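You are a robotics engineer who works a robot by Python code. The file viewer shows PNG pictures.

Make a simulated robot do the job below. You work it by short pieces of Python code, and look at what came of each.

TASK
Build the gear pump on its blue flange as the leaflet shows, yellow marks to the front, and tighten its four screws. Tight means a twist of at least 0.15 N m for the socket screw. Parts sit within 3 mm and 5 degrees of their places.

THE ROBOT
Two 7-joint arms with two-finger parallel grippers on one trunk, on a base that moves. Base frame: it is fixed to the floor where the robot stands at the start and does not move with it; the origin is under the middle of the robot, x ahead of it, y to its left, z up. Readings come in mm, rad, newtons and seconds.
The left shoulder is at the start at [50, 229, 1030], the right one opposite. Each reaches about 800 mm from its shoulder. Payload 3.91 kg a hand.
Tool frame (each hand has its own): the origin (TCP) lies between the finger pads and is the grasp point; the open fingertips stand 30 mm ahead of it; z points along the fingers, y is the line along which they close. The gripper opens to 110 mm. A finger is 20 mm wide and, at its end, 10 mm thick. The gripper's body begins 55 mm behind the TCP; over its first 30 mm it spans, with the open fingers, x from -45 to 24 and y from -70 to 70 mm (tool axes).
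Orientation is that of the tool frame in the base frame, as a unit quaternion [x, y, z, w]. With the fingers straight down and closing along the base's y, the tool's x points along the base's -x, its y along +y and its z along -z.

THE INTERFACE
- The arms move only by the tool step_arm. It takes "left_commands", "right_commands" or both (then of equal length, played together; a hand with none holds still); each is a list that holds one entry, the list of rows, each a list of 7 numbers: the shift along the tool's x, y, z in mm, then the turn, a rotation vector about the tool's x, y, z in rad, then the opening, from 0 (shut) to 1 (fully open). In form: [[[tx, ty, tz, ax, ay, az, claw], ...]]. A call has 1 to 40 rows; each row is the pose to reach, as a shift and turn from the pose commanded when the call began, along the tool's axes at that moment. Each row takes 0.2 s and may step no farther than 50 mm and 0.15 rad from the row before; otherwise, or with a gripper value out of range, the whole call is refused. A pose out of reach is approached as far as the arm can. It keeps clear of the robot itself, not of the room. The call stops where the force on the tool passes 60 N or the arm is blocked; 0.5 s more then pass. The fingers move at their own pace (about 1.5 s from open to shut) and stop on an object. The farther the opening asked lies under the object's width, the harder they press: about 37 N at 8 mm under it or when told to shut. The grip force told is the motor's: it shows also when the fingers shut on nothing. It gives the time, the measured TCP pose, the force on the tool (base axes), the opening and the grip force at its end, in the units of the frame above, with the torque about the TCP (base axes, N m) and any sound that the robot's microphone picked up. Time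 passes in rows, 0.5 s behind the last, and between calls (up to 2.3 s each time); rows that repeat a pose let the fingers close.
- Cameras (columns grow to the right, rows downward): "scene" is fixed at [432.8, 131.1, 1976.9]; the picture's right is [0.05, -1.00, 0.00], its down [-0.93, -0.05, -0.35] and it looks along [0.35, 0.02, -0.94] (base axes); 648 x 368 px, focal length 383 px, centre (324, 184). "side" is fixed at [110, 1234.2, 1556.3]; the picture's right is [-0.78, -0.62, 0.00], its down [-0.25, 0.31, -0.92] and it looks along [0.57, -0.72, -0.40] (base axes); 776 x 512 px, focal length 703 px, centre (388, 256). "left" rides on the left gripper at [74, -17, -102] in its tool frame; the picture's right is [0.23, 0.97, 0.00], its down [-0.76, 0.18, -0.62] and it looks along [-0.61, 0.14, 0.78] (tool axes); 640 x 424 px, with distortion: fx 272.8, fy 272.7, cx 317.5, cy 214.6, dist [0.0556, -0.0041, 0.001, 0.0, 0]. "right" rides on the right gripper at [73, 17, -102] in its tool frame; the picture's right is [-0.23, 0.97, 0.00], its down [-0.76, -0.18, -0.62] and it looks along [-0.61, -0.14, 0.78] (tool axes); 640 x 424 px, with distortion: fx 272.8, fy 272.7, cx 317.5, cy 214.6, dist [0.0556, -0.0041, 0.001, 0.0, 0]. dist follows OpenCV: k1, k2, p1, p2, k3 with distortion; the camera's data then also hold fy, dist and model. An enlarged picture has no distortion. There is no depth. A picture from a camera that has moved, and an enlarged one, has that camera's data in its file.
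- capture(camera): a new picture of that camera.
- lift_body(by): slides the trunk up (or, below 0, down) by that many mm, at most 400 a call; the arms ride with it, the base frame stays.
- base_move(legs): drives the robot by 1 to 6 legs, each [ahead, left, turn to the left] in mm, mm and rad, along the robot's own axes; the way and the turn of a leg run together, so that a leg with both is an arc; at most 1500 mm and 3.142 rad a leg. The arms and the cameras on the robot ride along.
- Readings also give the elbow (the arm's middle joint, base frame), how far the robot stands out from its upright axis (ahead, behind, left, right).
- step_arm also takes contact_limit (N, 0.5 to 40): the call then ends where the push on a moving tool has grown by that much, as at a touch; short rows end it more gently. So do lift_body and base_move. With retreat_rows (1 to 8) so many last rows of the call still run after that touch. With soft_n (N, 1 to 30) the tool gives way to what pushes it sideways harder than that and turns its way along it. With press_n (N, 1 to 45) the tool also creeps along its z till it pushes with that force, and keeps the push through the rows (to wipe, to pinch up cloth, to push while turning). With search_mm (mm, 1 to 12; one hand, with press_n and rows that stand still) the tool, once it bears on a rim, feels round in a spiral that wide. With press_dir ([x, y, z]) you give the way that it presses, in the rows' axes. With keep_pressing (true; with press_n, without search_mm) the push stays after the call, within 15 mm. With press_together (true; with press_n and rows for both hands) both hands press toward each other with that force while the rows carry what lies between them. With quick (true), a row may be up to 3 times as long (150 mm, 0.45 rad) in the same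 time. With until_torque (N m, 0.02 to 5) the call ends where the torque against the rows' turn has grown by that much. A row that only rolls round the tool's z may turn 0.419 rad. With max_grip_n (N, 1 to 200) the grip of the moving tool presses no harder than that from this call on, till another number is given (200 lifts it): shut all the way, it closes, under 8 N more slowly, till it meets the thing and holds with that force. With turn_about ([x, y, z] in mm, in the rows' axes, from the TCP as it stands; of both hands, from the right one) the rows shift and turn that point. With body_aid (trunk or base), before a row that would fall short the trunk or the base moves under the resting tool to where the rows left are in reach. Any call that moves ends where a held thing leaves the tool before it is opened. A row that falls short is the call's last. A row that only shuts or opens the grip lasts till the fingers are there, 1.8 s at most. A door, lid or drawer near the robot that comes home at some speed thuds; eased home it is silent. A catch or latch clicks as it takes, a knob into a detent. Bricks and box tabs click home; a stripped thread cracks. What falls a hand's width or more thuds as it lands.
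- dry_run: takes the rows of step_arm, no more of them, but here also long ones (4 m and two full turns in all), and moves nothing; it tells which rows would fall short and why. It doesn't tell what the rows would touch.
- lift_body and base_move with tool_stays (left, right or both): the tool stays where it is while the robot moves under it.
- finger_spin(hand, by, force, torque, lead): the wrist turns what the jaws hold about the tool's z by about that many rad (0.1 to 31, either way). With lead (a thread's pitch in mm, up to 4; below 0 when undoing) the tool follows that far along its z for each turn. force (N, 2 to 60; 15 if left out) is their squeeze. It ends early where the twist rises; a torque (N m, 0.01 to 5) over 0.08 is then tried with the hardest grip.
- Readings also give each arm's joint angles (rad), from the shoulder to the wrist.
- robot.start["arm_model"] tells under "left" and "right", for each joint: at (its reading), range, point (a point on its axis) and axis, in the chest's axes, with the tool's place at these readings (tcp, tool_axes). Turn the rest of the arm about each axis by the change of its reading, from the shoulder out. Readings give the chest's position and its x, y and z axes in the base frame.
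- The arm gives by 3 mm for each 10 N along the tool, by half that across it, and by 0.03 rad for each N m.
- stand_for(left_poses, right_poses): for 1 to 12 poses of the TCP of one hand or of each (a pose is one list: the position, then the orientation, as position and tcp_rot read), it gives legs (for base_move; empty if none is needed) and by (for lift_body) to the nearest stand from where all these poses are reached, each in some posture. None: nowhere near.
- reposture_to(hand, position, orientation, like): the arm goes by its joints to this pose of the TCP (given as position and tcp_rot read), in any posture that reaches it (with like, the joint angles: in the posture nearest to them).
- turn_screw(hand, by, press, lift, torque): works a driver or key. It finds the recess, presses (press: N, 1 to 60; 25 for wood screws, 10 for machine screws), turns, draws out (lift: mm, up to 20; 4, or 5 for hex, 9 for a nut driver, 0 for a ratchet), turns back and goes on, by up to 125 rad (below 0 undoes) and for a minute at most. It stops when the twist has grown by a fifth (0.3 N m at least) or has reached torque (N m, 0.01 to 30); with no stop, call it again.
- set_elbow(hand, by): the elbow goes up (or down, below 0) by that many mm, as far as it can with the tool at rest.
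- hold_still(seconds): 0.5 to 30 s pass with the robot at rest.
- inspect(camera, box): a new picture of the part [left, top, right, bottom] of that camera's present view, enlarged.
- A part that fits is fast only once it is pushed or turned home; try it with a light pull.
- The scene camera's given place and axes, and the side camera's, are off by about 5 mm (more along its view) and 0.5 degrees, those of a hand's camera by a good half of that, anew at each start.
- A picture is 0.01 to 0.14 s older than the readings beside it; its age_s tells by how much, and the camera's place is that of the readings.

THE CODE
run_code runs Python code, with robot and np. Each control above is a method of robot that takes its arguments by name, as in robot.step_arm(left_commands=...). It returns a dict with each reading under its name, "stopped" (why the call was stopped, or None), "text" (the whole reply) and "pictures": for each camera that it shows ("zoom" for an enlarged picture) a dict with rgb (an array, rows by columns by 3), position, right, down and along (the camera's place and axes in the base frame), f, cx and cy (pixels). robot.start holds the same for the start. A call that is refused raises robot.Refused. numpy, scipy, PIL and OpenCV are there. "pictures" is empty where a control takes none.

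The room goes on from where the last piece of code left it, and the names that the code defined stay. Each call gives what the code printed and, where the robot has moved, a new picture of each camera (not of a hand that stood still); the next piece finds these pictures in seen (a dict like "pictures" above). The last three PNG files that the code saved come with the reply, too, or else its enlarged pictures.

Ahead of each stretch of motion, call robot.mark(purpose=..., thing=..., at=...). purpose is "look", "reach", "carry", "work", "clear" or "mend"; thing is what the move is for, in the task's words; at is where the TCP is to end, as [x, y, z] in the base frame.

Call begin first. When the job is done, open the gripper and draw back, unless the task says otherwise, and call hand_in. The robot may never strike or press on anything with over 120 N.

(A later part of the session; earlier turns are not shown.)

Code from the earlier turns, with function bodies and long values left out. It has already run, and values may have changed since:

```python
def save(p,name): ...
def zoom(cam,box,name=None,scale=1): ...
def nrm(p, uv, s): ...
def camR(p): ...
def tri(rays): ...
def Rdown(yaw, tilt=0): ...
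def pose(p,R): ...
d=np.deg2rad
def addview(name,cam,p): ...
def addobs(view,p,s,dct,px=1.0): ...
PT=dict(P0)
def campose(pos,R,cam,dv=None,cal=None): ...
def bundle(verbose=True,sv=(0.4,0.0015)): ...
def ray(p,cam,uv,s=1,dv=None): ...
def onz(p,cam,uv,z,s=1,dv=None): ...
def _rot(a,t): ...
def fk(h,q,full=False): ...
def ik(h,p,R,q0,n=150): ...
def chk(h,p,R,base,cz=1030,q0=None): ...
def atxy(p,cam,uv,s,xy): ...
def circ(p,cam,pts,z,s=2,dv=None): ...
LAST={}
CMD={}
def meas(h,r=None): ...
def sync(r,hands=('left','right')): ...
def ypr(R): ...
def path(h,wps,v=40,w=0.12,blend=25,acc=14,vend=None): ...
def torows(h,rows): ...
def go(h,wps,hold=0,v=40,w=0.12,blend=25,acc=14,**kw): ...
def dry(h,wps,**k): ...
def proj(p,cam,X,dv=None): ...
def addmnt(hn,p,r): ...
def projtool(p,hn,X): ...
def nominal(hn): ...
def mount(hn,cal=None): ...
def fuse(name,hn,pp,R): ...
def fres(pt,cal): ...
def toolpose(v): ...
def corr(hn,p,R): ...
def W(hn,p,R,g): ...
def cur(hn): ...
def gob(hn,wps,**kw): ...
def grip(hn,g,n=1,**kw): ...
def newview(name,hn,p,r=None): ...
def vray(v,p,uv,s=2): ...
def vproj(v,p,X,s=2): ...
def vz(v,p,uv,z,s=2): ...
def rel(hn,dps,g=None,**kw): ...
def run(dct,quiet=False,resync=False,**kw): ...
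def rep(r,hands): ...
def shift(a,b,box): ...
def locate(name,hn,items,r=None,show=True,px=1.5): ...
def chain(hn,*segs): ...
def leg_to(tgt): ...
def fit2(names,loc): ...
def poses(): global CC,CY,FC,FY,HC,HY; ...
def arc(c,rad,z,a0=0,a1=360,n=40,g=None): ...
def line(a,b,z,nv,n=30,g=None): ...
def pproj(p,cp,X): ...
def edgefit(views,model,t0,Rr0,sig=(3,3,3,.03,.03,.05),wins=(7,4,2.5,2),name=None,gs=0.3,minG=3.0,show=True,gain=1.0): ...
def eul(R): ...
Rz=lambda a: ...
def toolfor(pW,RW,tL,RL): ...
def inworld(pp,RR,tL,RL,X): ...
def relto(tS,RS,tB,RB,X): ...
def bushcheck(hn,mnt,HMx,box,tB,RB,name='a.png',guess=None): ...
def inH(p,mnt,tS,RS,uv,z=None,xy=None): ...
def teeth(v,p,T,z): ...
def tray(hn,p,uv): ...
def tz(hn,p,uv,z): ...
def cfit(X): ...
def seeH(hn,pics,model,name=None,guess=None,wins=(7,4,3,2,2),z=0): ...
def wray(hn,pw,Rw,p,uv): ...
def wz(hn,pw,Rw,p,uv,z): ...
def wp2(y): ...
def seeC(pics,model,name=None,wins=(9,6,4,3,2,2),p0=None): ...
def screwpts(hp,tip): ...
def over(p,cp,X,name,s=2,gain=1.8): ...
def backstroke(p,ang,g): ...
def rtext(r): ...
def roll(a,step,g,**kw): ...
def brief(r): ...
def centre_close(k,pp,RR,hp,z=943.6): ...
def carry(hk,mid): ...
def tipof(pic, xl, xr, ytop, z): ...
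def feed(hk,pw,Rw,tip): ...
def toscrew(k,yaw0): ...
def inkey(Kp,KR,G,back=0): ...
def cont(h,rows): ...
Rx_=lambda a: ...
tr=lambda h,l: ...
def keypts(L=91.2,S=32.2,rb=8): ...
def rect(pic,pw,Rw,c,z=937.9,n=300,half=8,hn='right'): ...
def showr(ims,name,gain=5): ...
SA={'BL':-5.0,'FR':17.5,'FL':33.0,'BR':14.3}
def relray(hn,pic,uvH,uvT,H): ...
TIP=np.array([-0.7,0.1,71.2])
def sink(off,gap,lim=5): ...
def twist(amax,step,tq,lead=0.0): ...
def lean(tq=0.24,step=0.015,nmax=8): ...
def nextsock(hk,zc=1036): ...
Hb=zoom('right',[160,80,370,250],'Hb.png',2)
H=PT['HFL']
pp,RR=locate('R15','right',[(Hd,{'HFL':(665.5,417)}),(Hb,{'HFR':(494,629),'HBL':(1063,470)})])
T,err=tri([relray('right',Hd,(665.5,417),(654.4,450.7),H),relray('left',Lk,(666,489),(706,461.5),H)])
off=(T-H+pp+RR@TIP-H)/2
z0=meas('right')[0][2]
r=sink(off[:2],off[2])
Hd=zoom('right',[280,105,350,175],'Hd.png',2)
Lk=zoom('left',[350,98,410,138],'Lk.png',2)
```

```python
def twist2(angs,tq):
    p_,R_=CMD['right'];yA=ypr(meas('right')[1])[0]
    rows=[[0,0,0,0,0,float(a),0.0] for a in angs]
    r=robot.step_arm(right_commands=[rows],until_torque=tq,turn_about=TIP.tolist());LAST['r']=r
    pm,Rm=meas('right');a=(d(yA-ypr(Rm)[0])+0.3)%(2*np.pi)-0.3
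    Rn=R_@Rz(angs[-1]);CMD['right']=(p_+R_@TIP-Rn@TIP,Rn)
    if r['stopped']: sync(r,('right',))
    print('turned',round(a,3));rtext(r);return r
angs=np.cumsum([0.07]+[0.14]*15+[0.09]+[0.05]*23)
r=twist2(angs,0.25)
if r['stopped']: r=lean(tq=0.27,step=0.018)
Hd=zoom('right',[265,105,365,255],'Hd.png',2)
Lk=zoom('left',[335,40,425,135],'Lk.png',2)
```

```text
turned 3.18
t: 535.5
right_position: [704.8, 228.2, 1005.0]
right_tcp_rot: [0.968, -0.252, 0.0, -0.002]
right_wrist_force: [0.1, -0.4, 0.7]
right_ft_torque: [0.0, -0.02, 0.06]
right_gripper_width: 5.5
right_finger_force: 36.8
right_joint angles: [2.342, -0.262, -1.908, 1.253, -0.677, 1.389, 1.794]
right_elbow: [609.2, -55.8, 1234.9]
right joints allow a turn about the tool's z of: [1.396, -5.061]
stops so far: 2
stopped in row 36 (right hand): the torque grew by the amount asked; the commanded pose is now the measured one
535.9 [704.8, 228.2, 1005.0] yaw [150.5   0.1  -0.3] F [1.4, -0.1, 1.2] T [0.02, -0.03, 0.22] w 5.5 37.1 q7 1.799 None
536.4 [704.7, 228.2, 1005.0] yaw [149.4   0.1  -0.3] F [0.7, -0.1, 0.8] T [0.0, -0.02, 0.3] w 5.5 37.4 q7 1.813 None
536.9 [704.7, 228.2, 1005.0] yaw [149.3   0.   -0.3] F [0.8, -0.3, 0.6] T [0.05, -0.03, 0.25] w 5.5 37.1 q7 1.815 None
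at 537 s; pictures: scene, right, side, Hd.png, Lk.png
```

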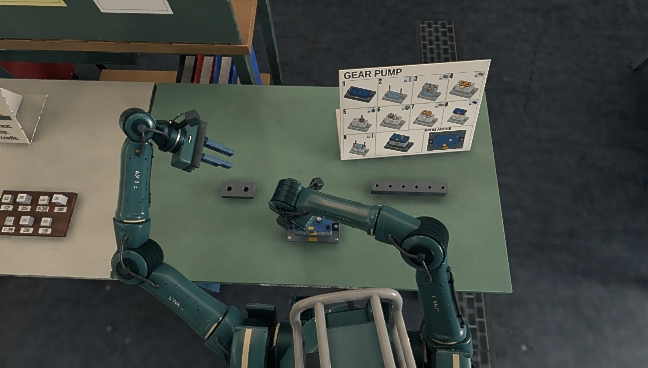

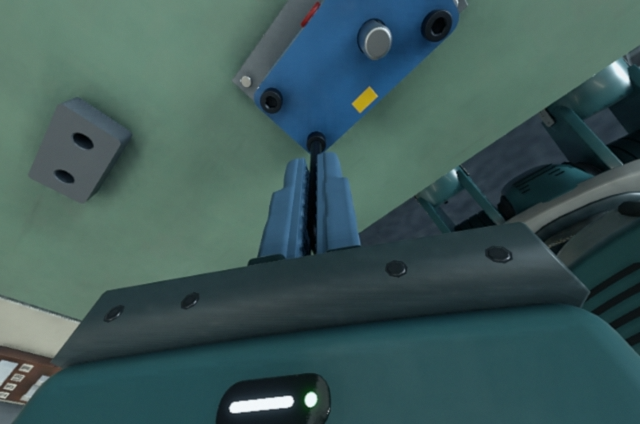

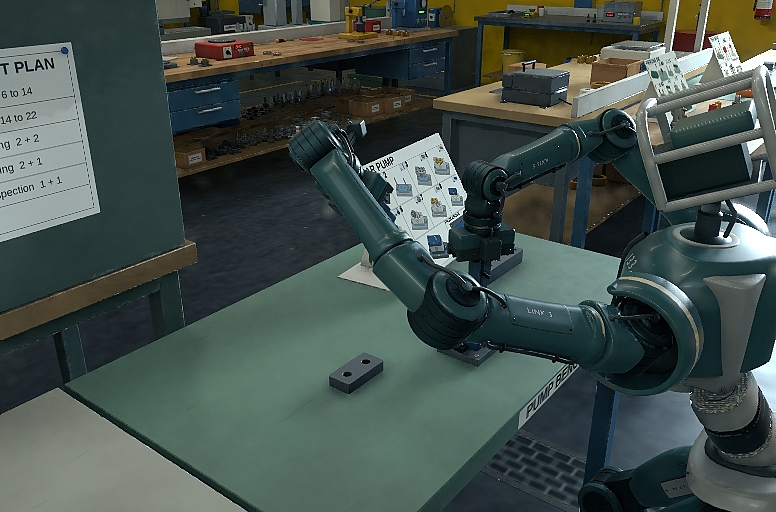

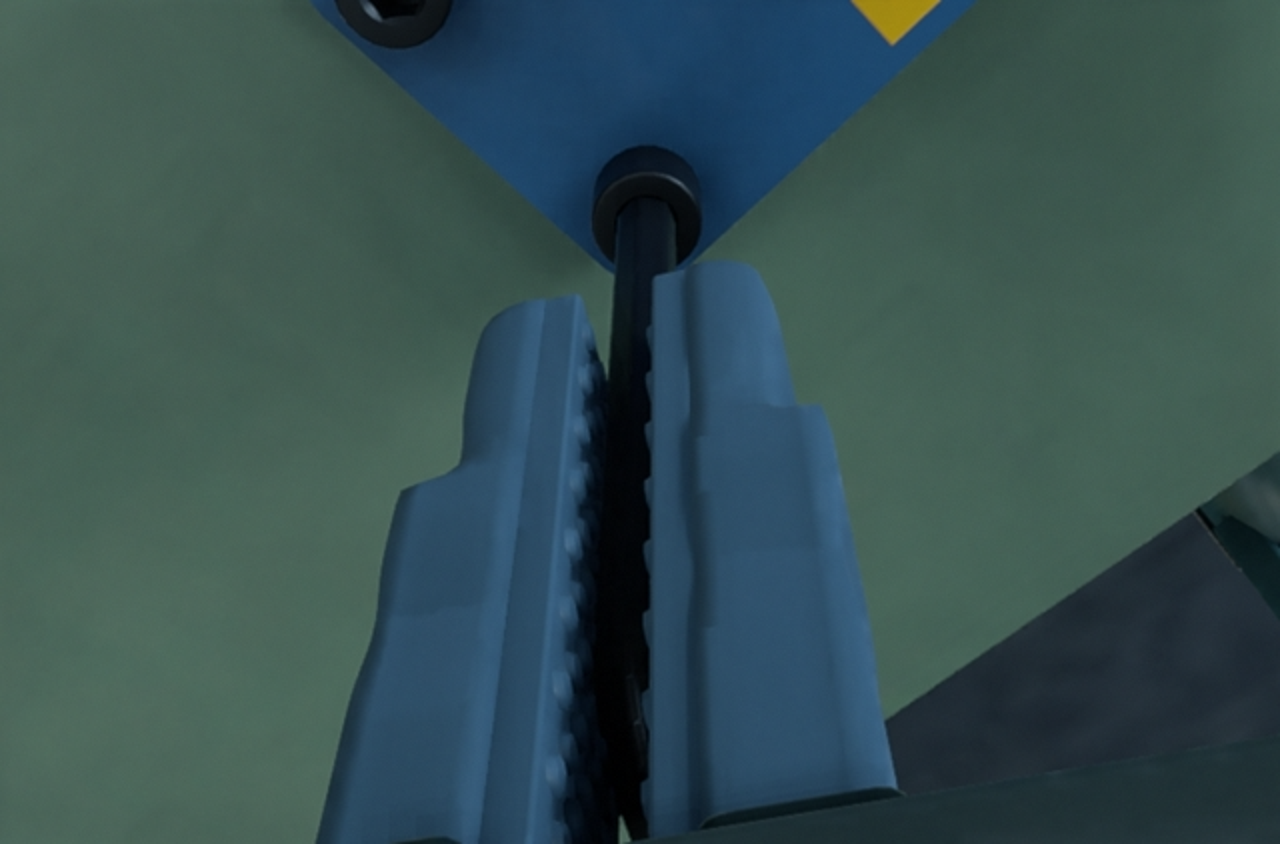

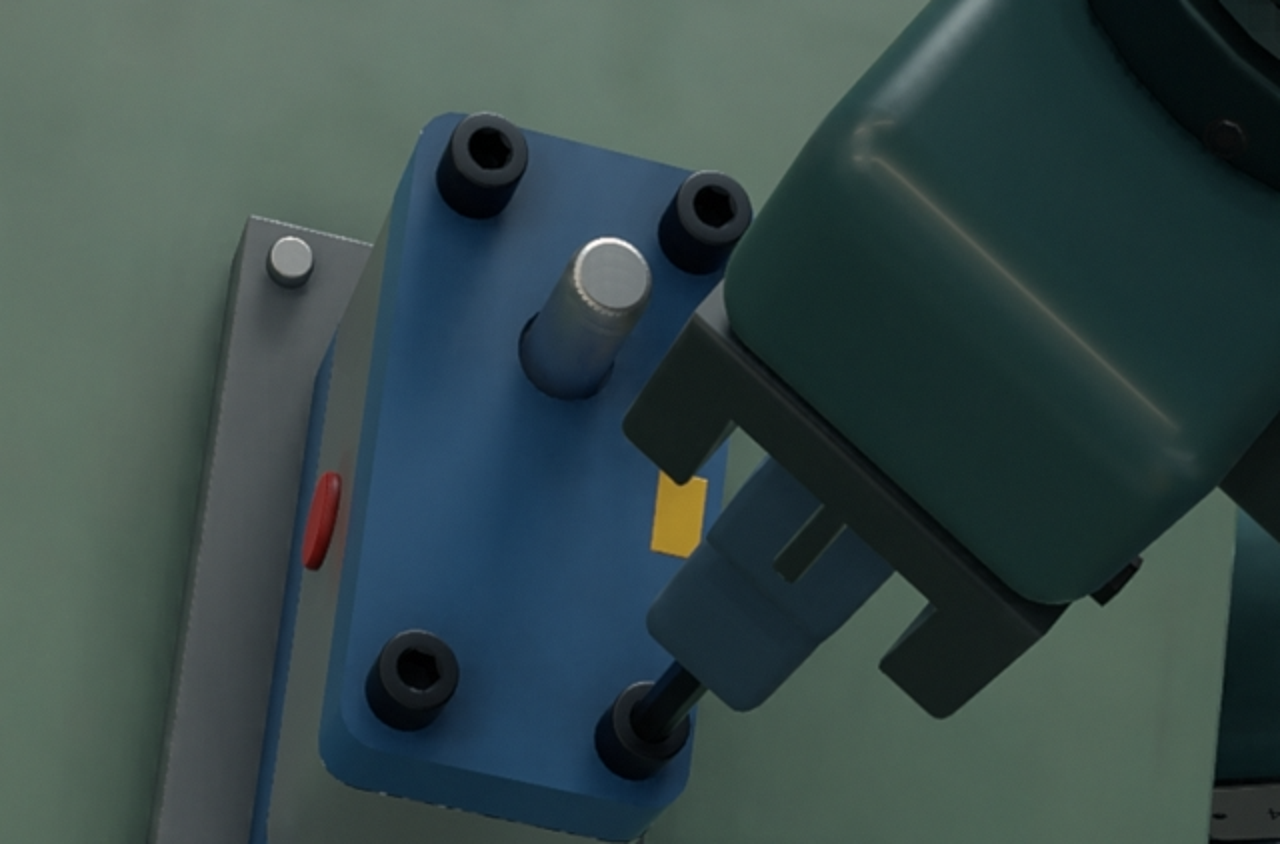

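```python
PT['HFL'][2]=938.4
r=nextsock('BR',zc=1037)
Hd=zoom('right',[280,105,350,175],'Hd.png',2)
Hb=zoom('right',[280,45,490,195],'Hb.png',2)
Lk=zoom('left',[340,36,400,76],'Lk.png',2)
```

```text
[[704.0, 229.0, 934.0], [704.0, 229.0, 937.0], [704.0, 229.0, 942.0], [704.0, 228.0, 945.0], [705.0, 226.0, 951.0], [706.0, 224.0, 958.0], [707.0, 222.0, 965.0], [708.0, 219.0, 966.0], [710.0, 215.0, 966.0], [711.0, 212.0, 967.0], [713.0, 208.0, 967.0], [715.0, 204.0, 967.0], [716.0, 201.0, 967.0], [718.0, 197.0, 968.0], [720.0, 193.0, 968.0], [721.0, 190.0, 968.0], [723.0, 186.0, 969.0], [725.0, 183.0, 969.0], [726.0, 179.0, 968.0], [728.0, 175.0, 968.0], [730.0, 172.0, 967.0], [731.0, 168.0, 967.0], [733.0, 165.0, 966.0], [735.0, 161.0, 966.0], [736.0, 158.0, 965.0], [738.0, 154.0, 965.0], [739.0, 151.0, 965.0], [741.0, 147.0, 964.0], [742.0, 144.0, 960.0], [743.0, 142.0, 952.0], [744.0, 141.0, 946.0], [744.0, 140.0, 944.0]]
every row is in reach
t=543.5 right p=[ 742.2  140.4 1013.3] ypr=[14.36 -0.03  0.23] dev=[-1.4  0.4 -1.5] F=[0.3, -0.3, -0.1] T=[0.02, 0.03, -0.01] w=5.5 g=36.7 q=[ 1.9   0.04 -1.42  1.43 -1.26  1.77 -1.96] cz=1032.9
    ['stops so far: 2']
at 544 s; pictures: scene, right, side, Hd.png, Hb.png, Lk.png
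```

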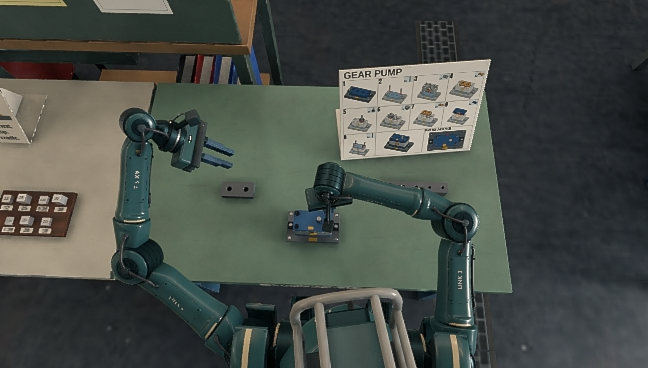

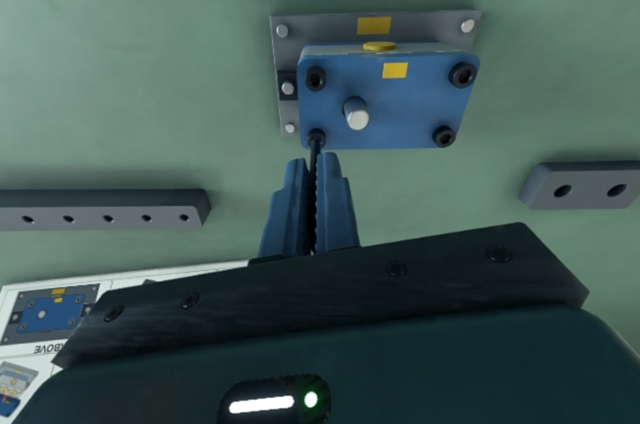

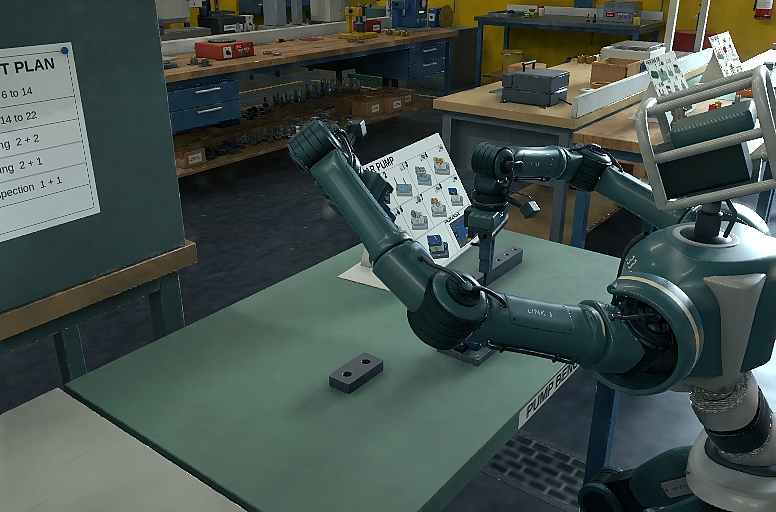

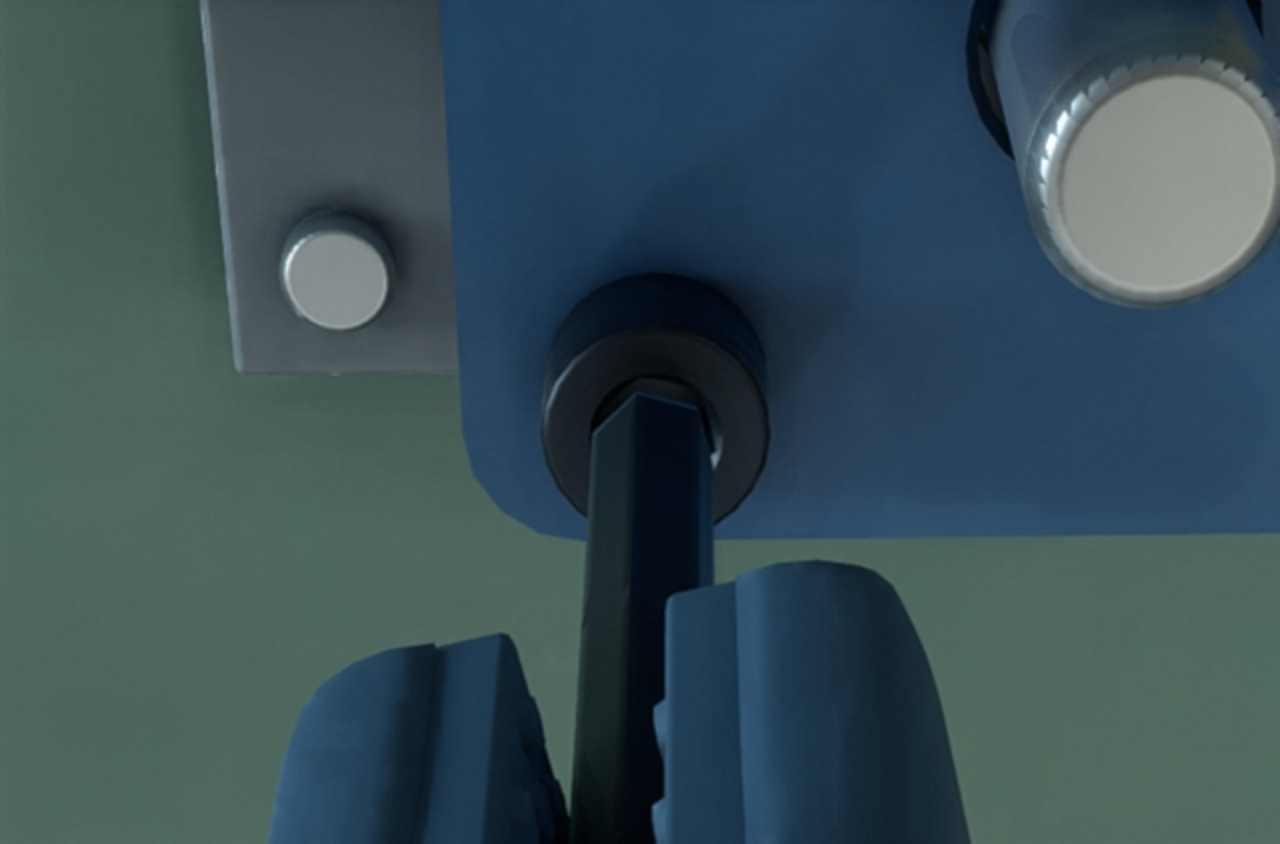

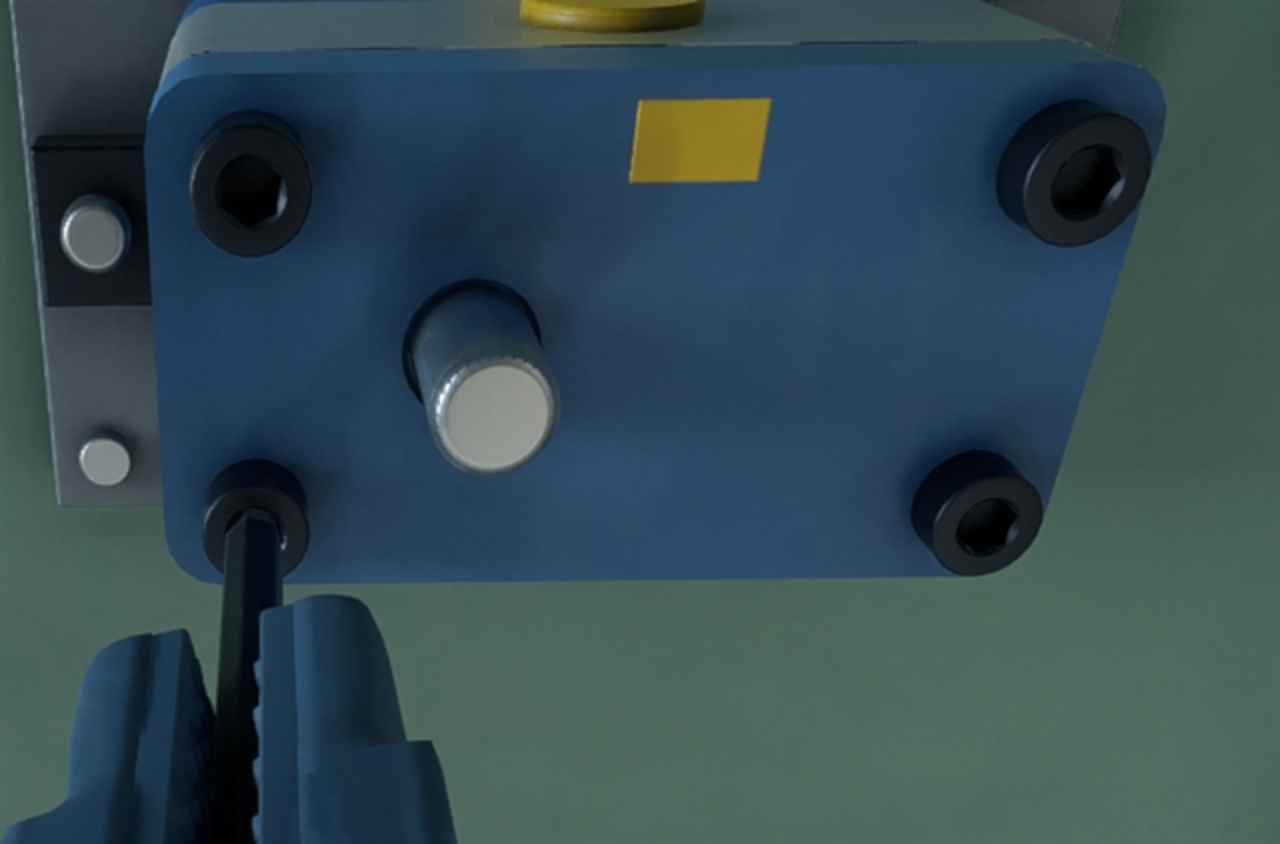

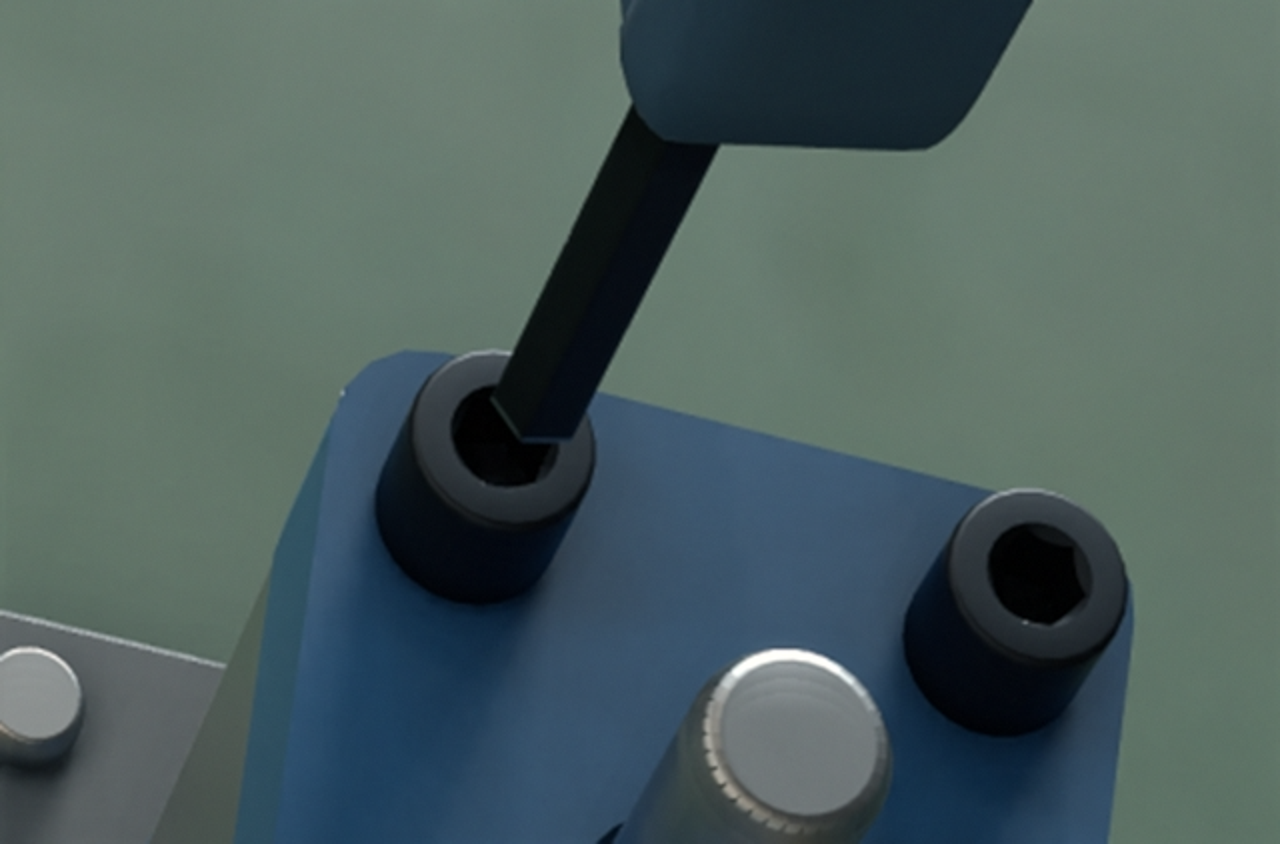

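```python
H=PT['HBR']
pp,RR=locate('R16','right',[(Hd,{'HBR':(656,433)}),(Hb,{'HFR':(251,190),'HBL':(987,526),'HFL':(1088,181)})])
T,err=tri([relray('right',Hd,(656,433),(654,449),H),relray('left',Lk,(504,435),(539,398),H)]);print(T-H,err,pp+RR@TIP-H)
off=(T-H+pp+RR@TIP-H)/2
robot.mark(purpose='work',thing='fourth screw',at=[743.6,140.0,1005.0])
z0=meas('right')[0][2]
r=sink(off[:2],off[2]);print('depth',z0-meas('right')[0][2]-off[2])
Hd=zoom('right',[280,105,350,175],'Hd.png',2)
Lk=zoom('left',[340,36,400,76],'Lk.png',2)
```

```text
R16 tool [ 742.94  139.45 1013.63] [14.18 -0.06  0.22] dv [ 1.34 -0.02 -0.49] [ 0.02 -0.04 -0.1 ] res px {'HBR': [0.2, -0.9], 'HFR': [0.2, 0.3], 'HBL': [-0.1, 0.8], 'HFL': [-0.5, 1.3]}
[-0.965 -0.046  4.194] [np.float64(0.11106532110076225), np.float64(0.11106532110065856)] [-0.609 -0.223  3.835]
t=545.7 right p=[ 744.6  139.1 1009.7] ypr=[14.02  0.09  0.24] dev=[ 0.3 -1.   0. ] F=[0.5, -0.1, 0.6] T=[-0.03, 0.0, -0.02] w=5.5 g=36.8 q=[ 1.9   0.04 -1.42  1.43 -1.26  1.77 -1.96] cz=1032.8
    ['stops so far: 2', "stopped in row 9 (right hand): the force on the tool changed by as much as was asked; the commanded pose now lies on the row's line, as far along as the tool got"]
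depth -0.4142751070497752
at 546 s; pictures: scene, right, side, Hd.png, Lk.png
```

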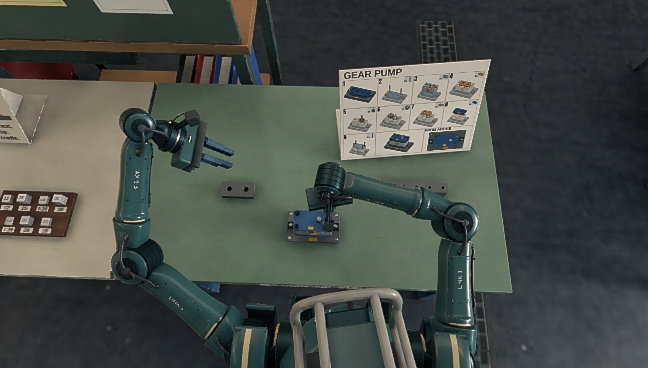

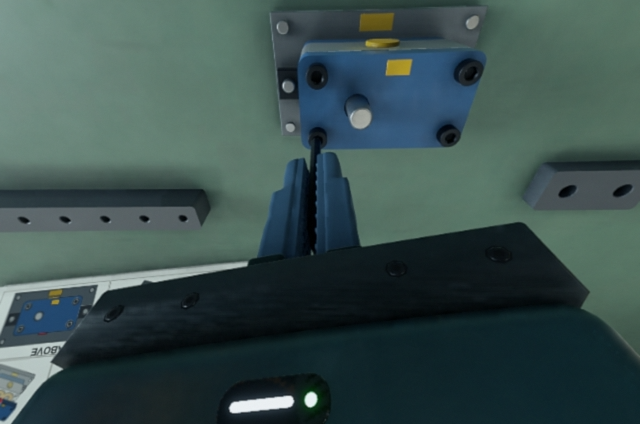

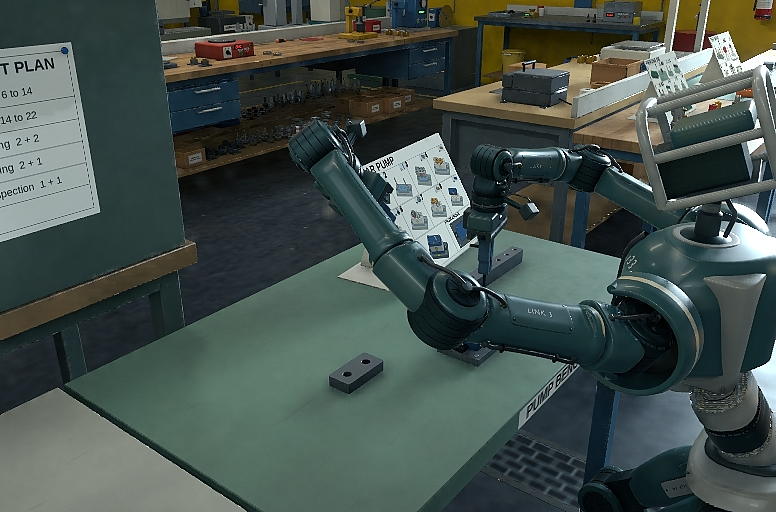

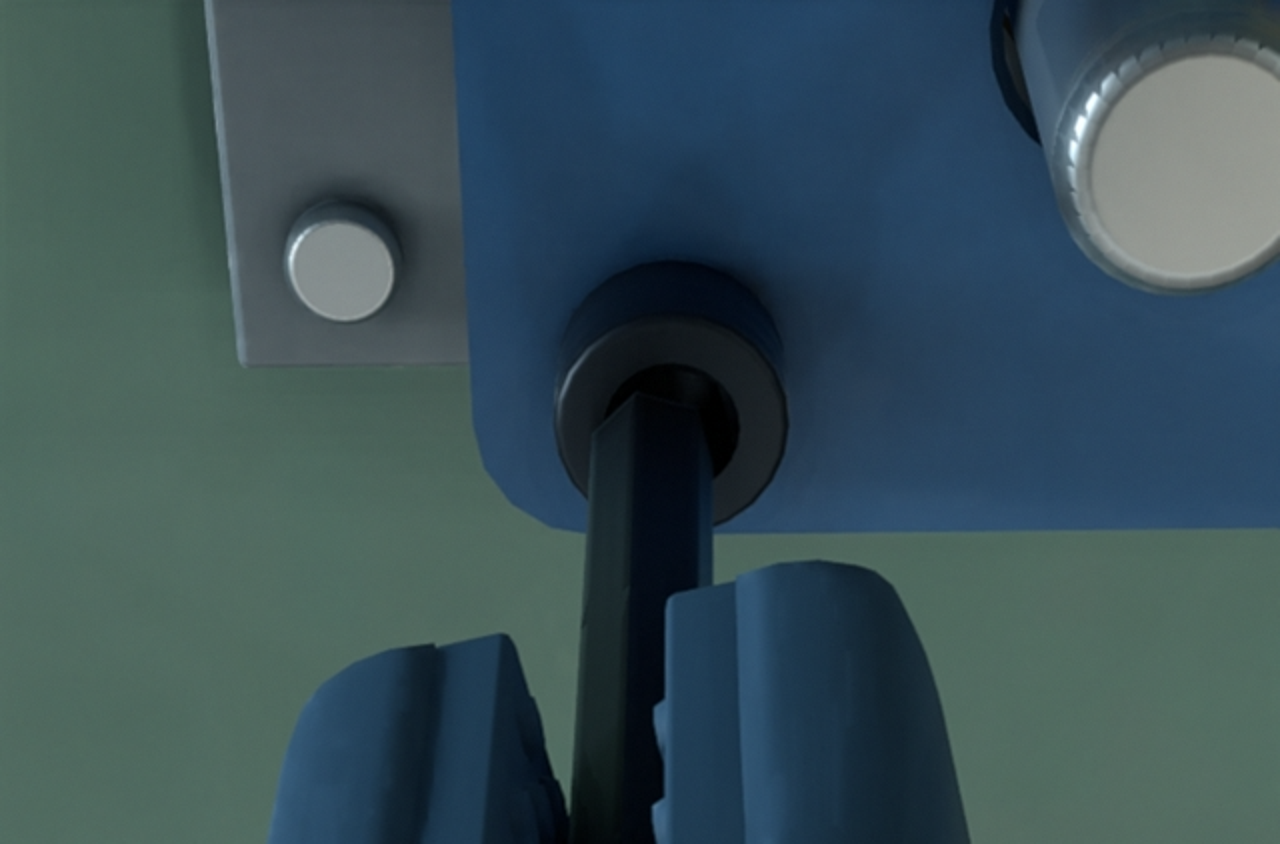

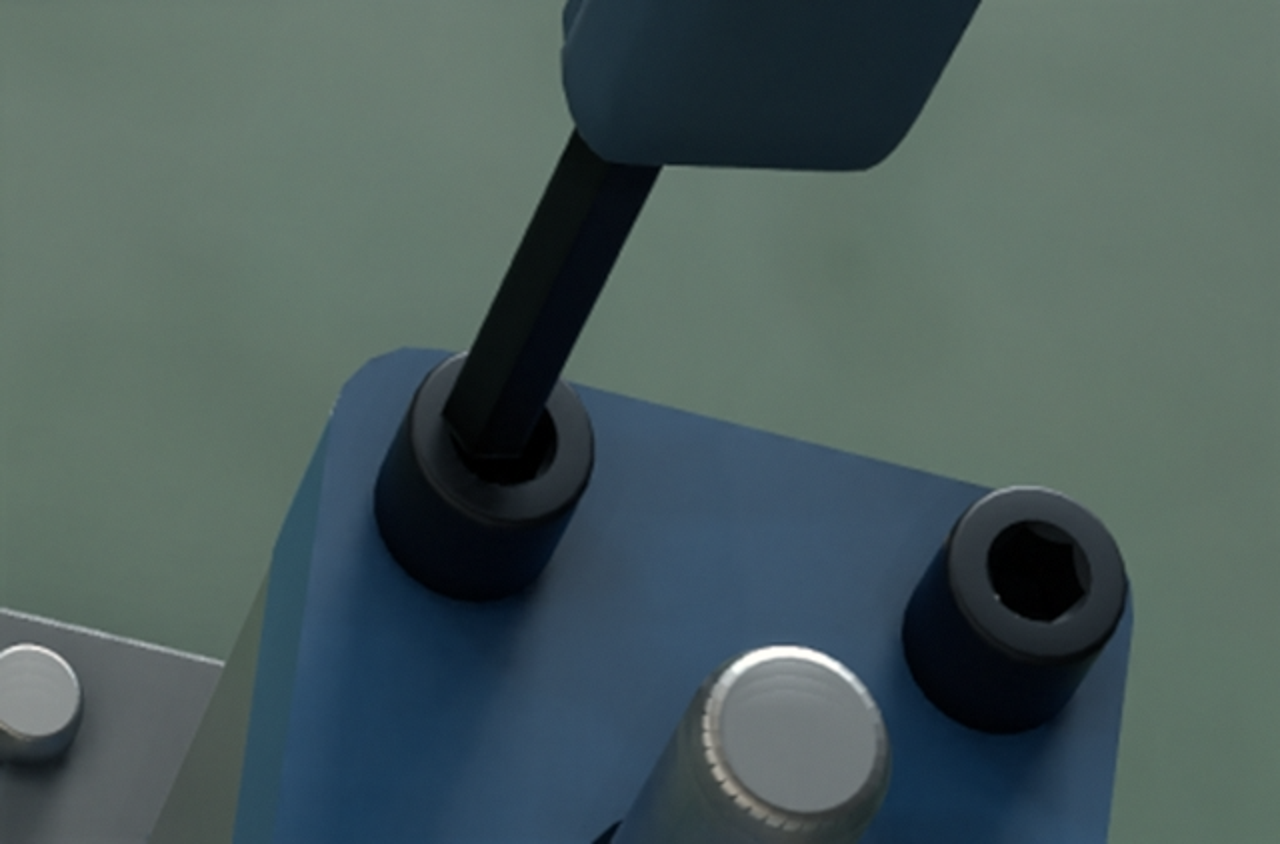

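```python
Rm=meas('right')[1]
o=Rm@(tz('right',Hd,(654,449),71.2)-tz('right',Hd,(672,423.5),71.2));print(o)
T,err=tri([relray('right',Hd,(672,423.5),(654,449),H),relray('left',Lk,(503,433),(491,414),H)]);print(T-H,err)
robot.mark(purpose='mend',thing='fourth screw',at=[743.6,140.0,1005.0])
p_,R_=CMD['right'];o=np.r_[-o[:2],0]
rows=[(p_+o*u-[0,0,z],R_,0) for u,z in[(0.25,0.3),(0.5,0.6),(0.7,0.9),(0.85,1.2),(1,1.6),(1,2.2),(1,3.0),(1,3.9),(1,4.8),(1,5.6)]]
r=run({'right':rows},contact_limit=6)
Hd=zoom('right',[280,105,350,175],'Hd.png',2)
Lk=zoom('left',[340,36,400,76],'Lk.png',2)
```

```text
[ 1.5   -0.987 -0.007]
[ 1.195 -0.904  0.419] [np.float64(0.13968964060295605), np.float64(0.1396896406028636)]
t=547.9 right p=[ 744.   141.1 1005.7] ypr=[14.02  0.07  0.36] dev=[1.2 0.  1.6] F=[0.1, 0.0, 2.9] T=[-0.02, -0.02, 0.01] w=5.5 g=36.8 q=[ 1.89  0.05 -1.43  1.44 -1.27  1.76 -1.95] cz=1033.0
    ['stops so far: 2']
at 548 s; pictures: scene, right, side, Hd.png, Lk.png
```

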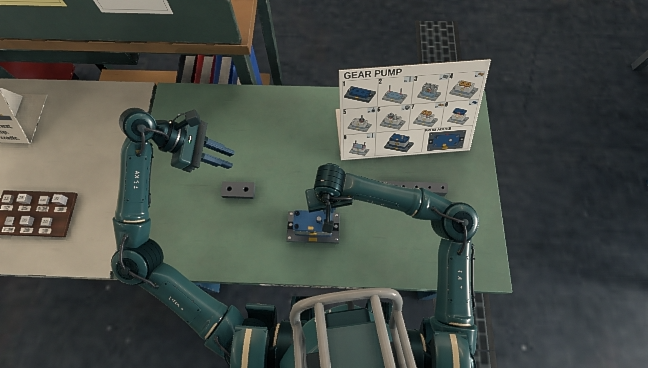

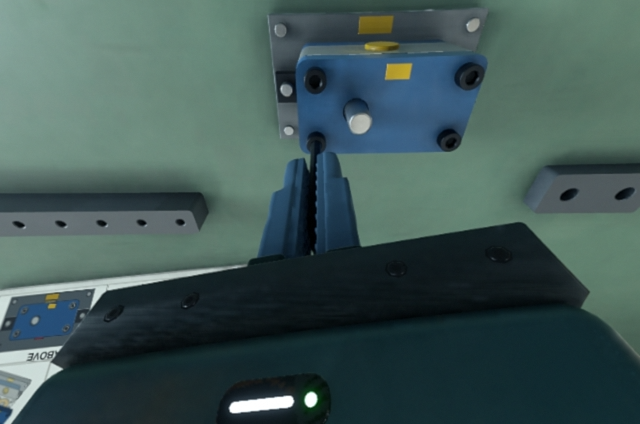

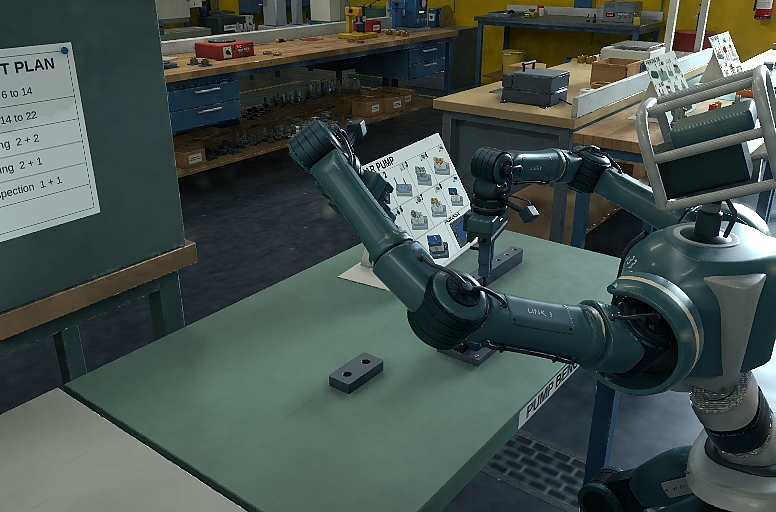

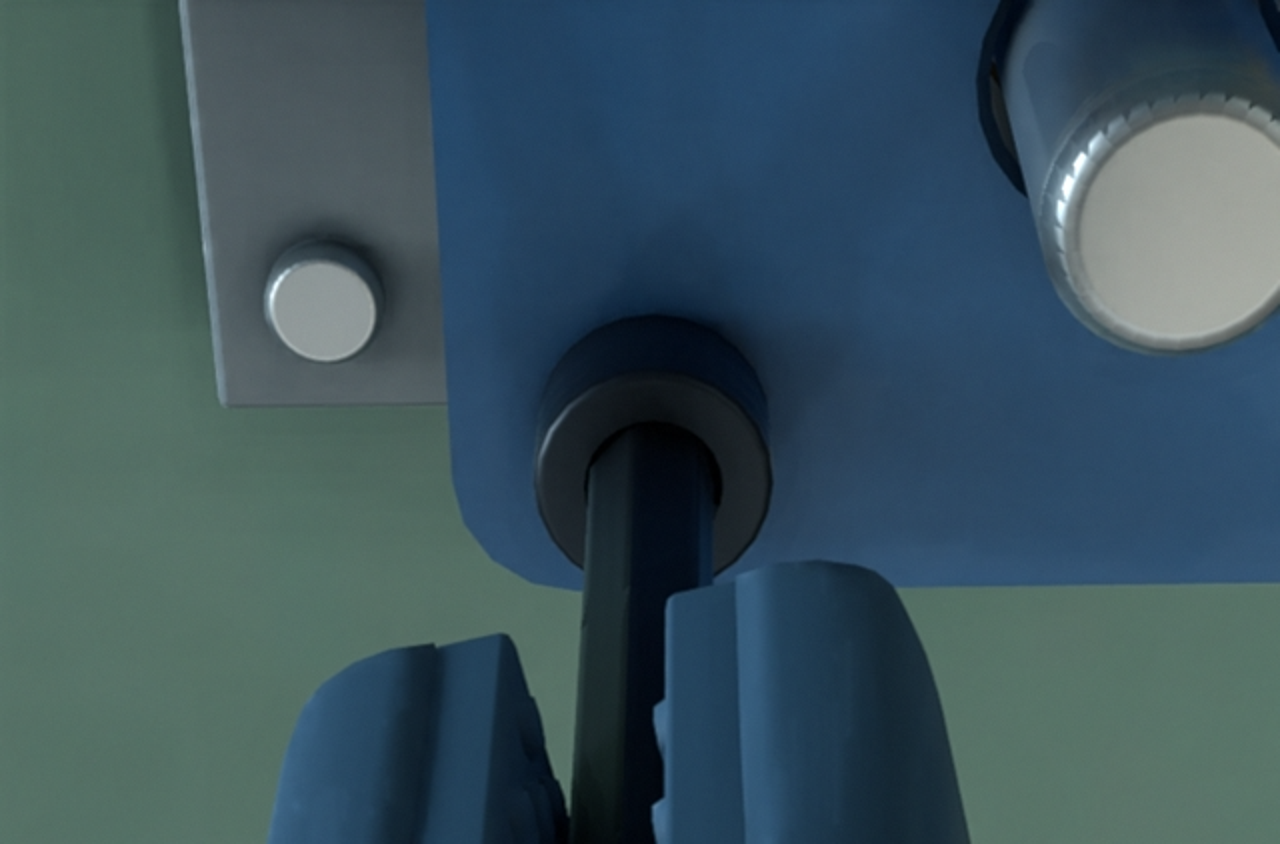

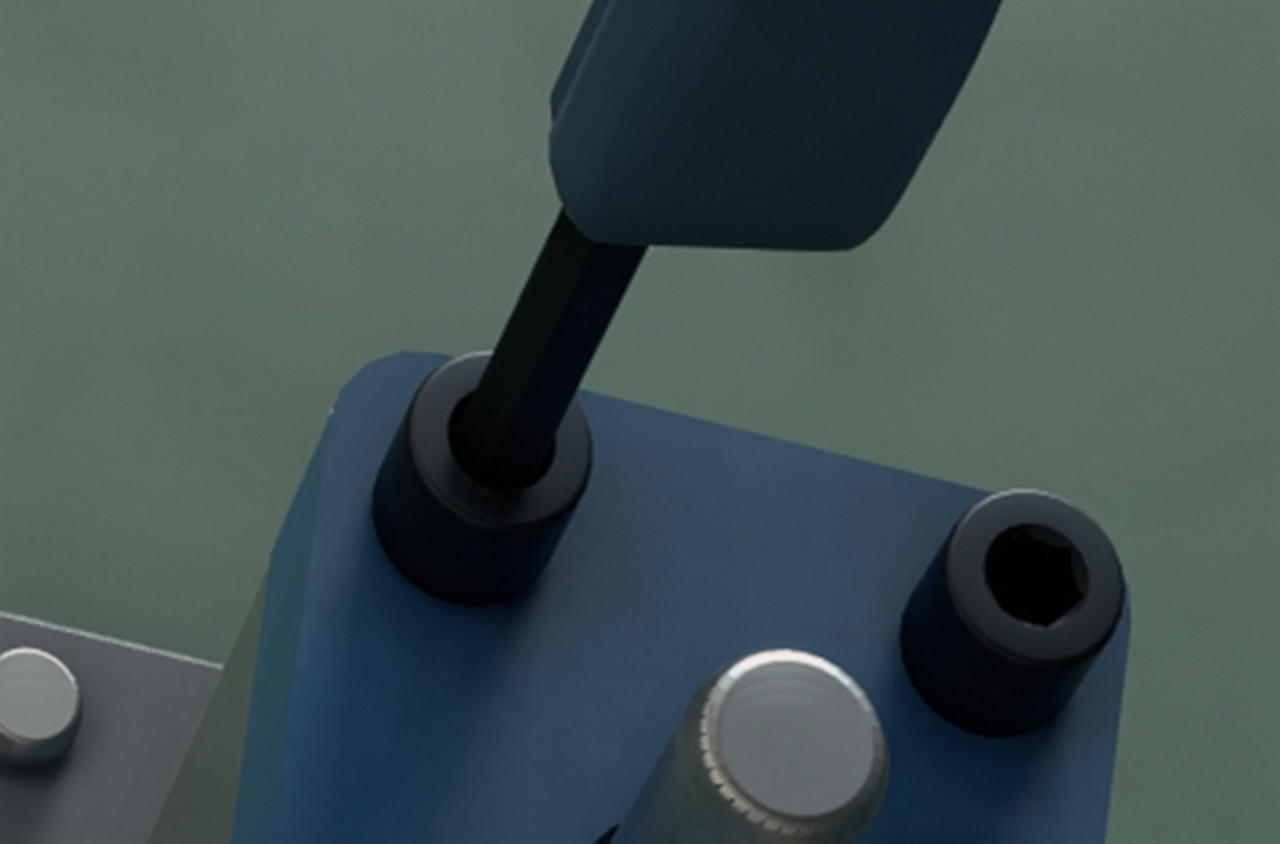

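```python
robot.mark(purpose='work',thing='fourth screw',at=[743.6,140.0,1005.0])
angs=np.cumsum([0.07]+[0.14]*6+[0.09]+[0.05]*28)
r=twist2(angs,0.25)
if r['stopped']: r=lean(tq=0.27,step=0.018)
Hd=zoom('right',[265,105,365,255],'Hd.png',2)
Lk=zoom('left',[335,40,425,135],'Lk.png',2)
```

```text
turned 1.535
t: 552.8
right_position: [743.1, 141.5, 1004.6]
right_tcp_rot: [0.601, 0.799, 0.001, -0.001]
right_wrist_force: [0.6, 0.1, 0.3]
right_ft_torque: [0.02, 0.01, 0.07]
right_gripper_width: 5.5
right_finger_force: 36.7
right_joint angles: [2.009, 0.049, -1.573, 1.431, -1.138, 1.649, -0.466]
right_elbow: [673.3, -147.3, 1162.4]
right joints allow a turn about the tool's z of: [4.189, -2.618]
stops so far: 2
stopped in row 20 (right hand): the torque grew by the amount asked; the commanded pose is now the measured one
553.2 [743.1, 141.5, 1004.6] yaw [-74.1   0.1  -0.1] F [1.5, 0.3, 0.2] T [0.0, 0.03, 0.18] w 5.5 37.3 q7 -0.461 None
553.7 [743.1, 141.5, 1004.6] yaw [-75.2   0.1  -0.2] F [0.3, -0.1, -0.3] T [-0.04, -0.01, 0.3] w 5.5 36.4 q7 -0.445 None
554.2 [743.1, 141.5, 1004.6] yaw [-75.2   0.   -0.2] F [-0.2, -1.0, 0.0] T [-0.02, 0.04, 0.26] w 5.5 36.5 q7 -0.443 None
at 554 s; pictures: scene, right, side, Hd.png, Lk.png
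```

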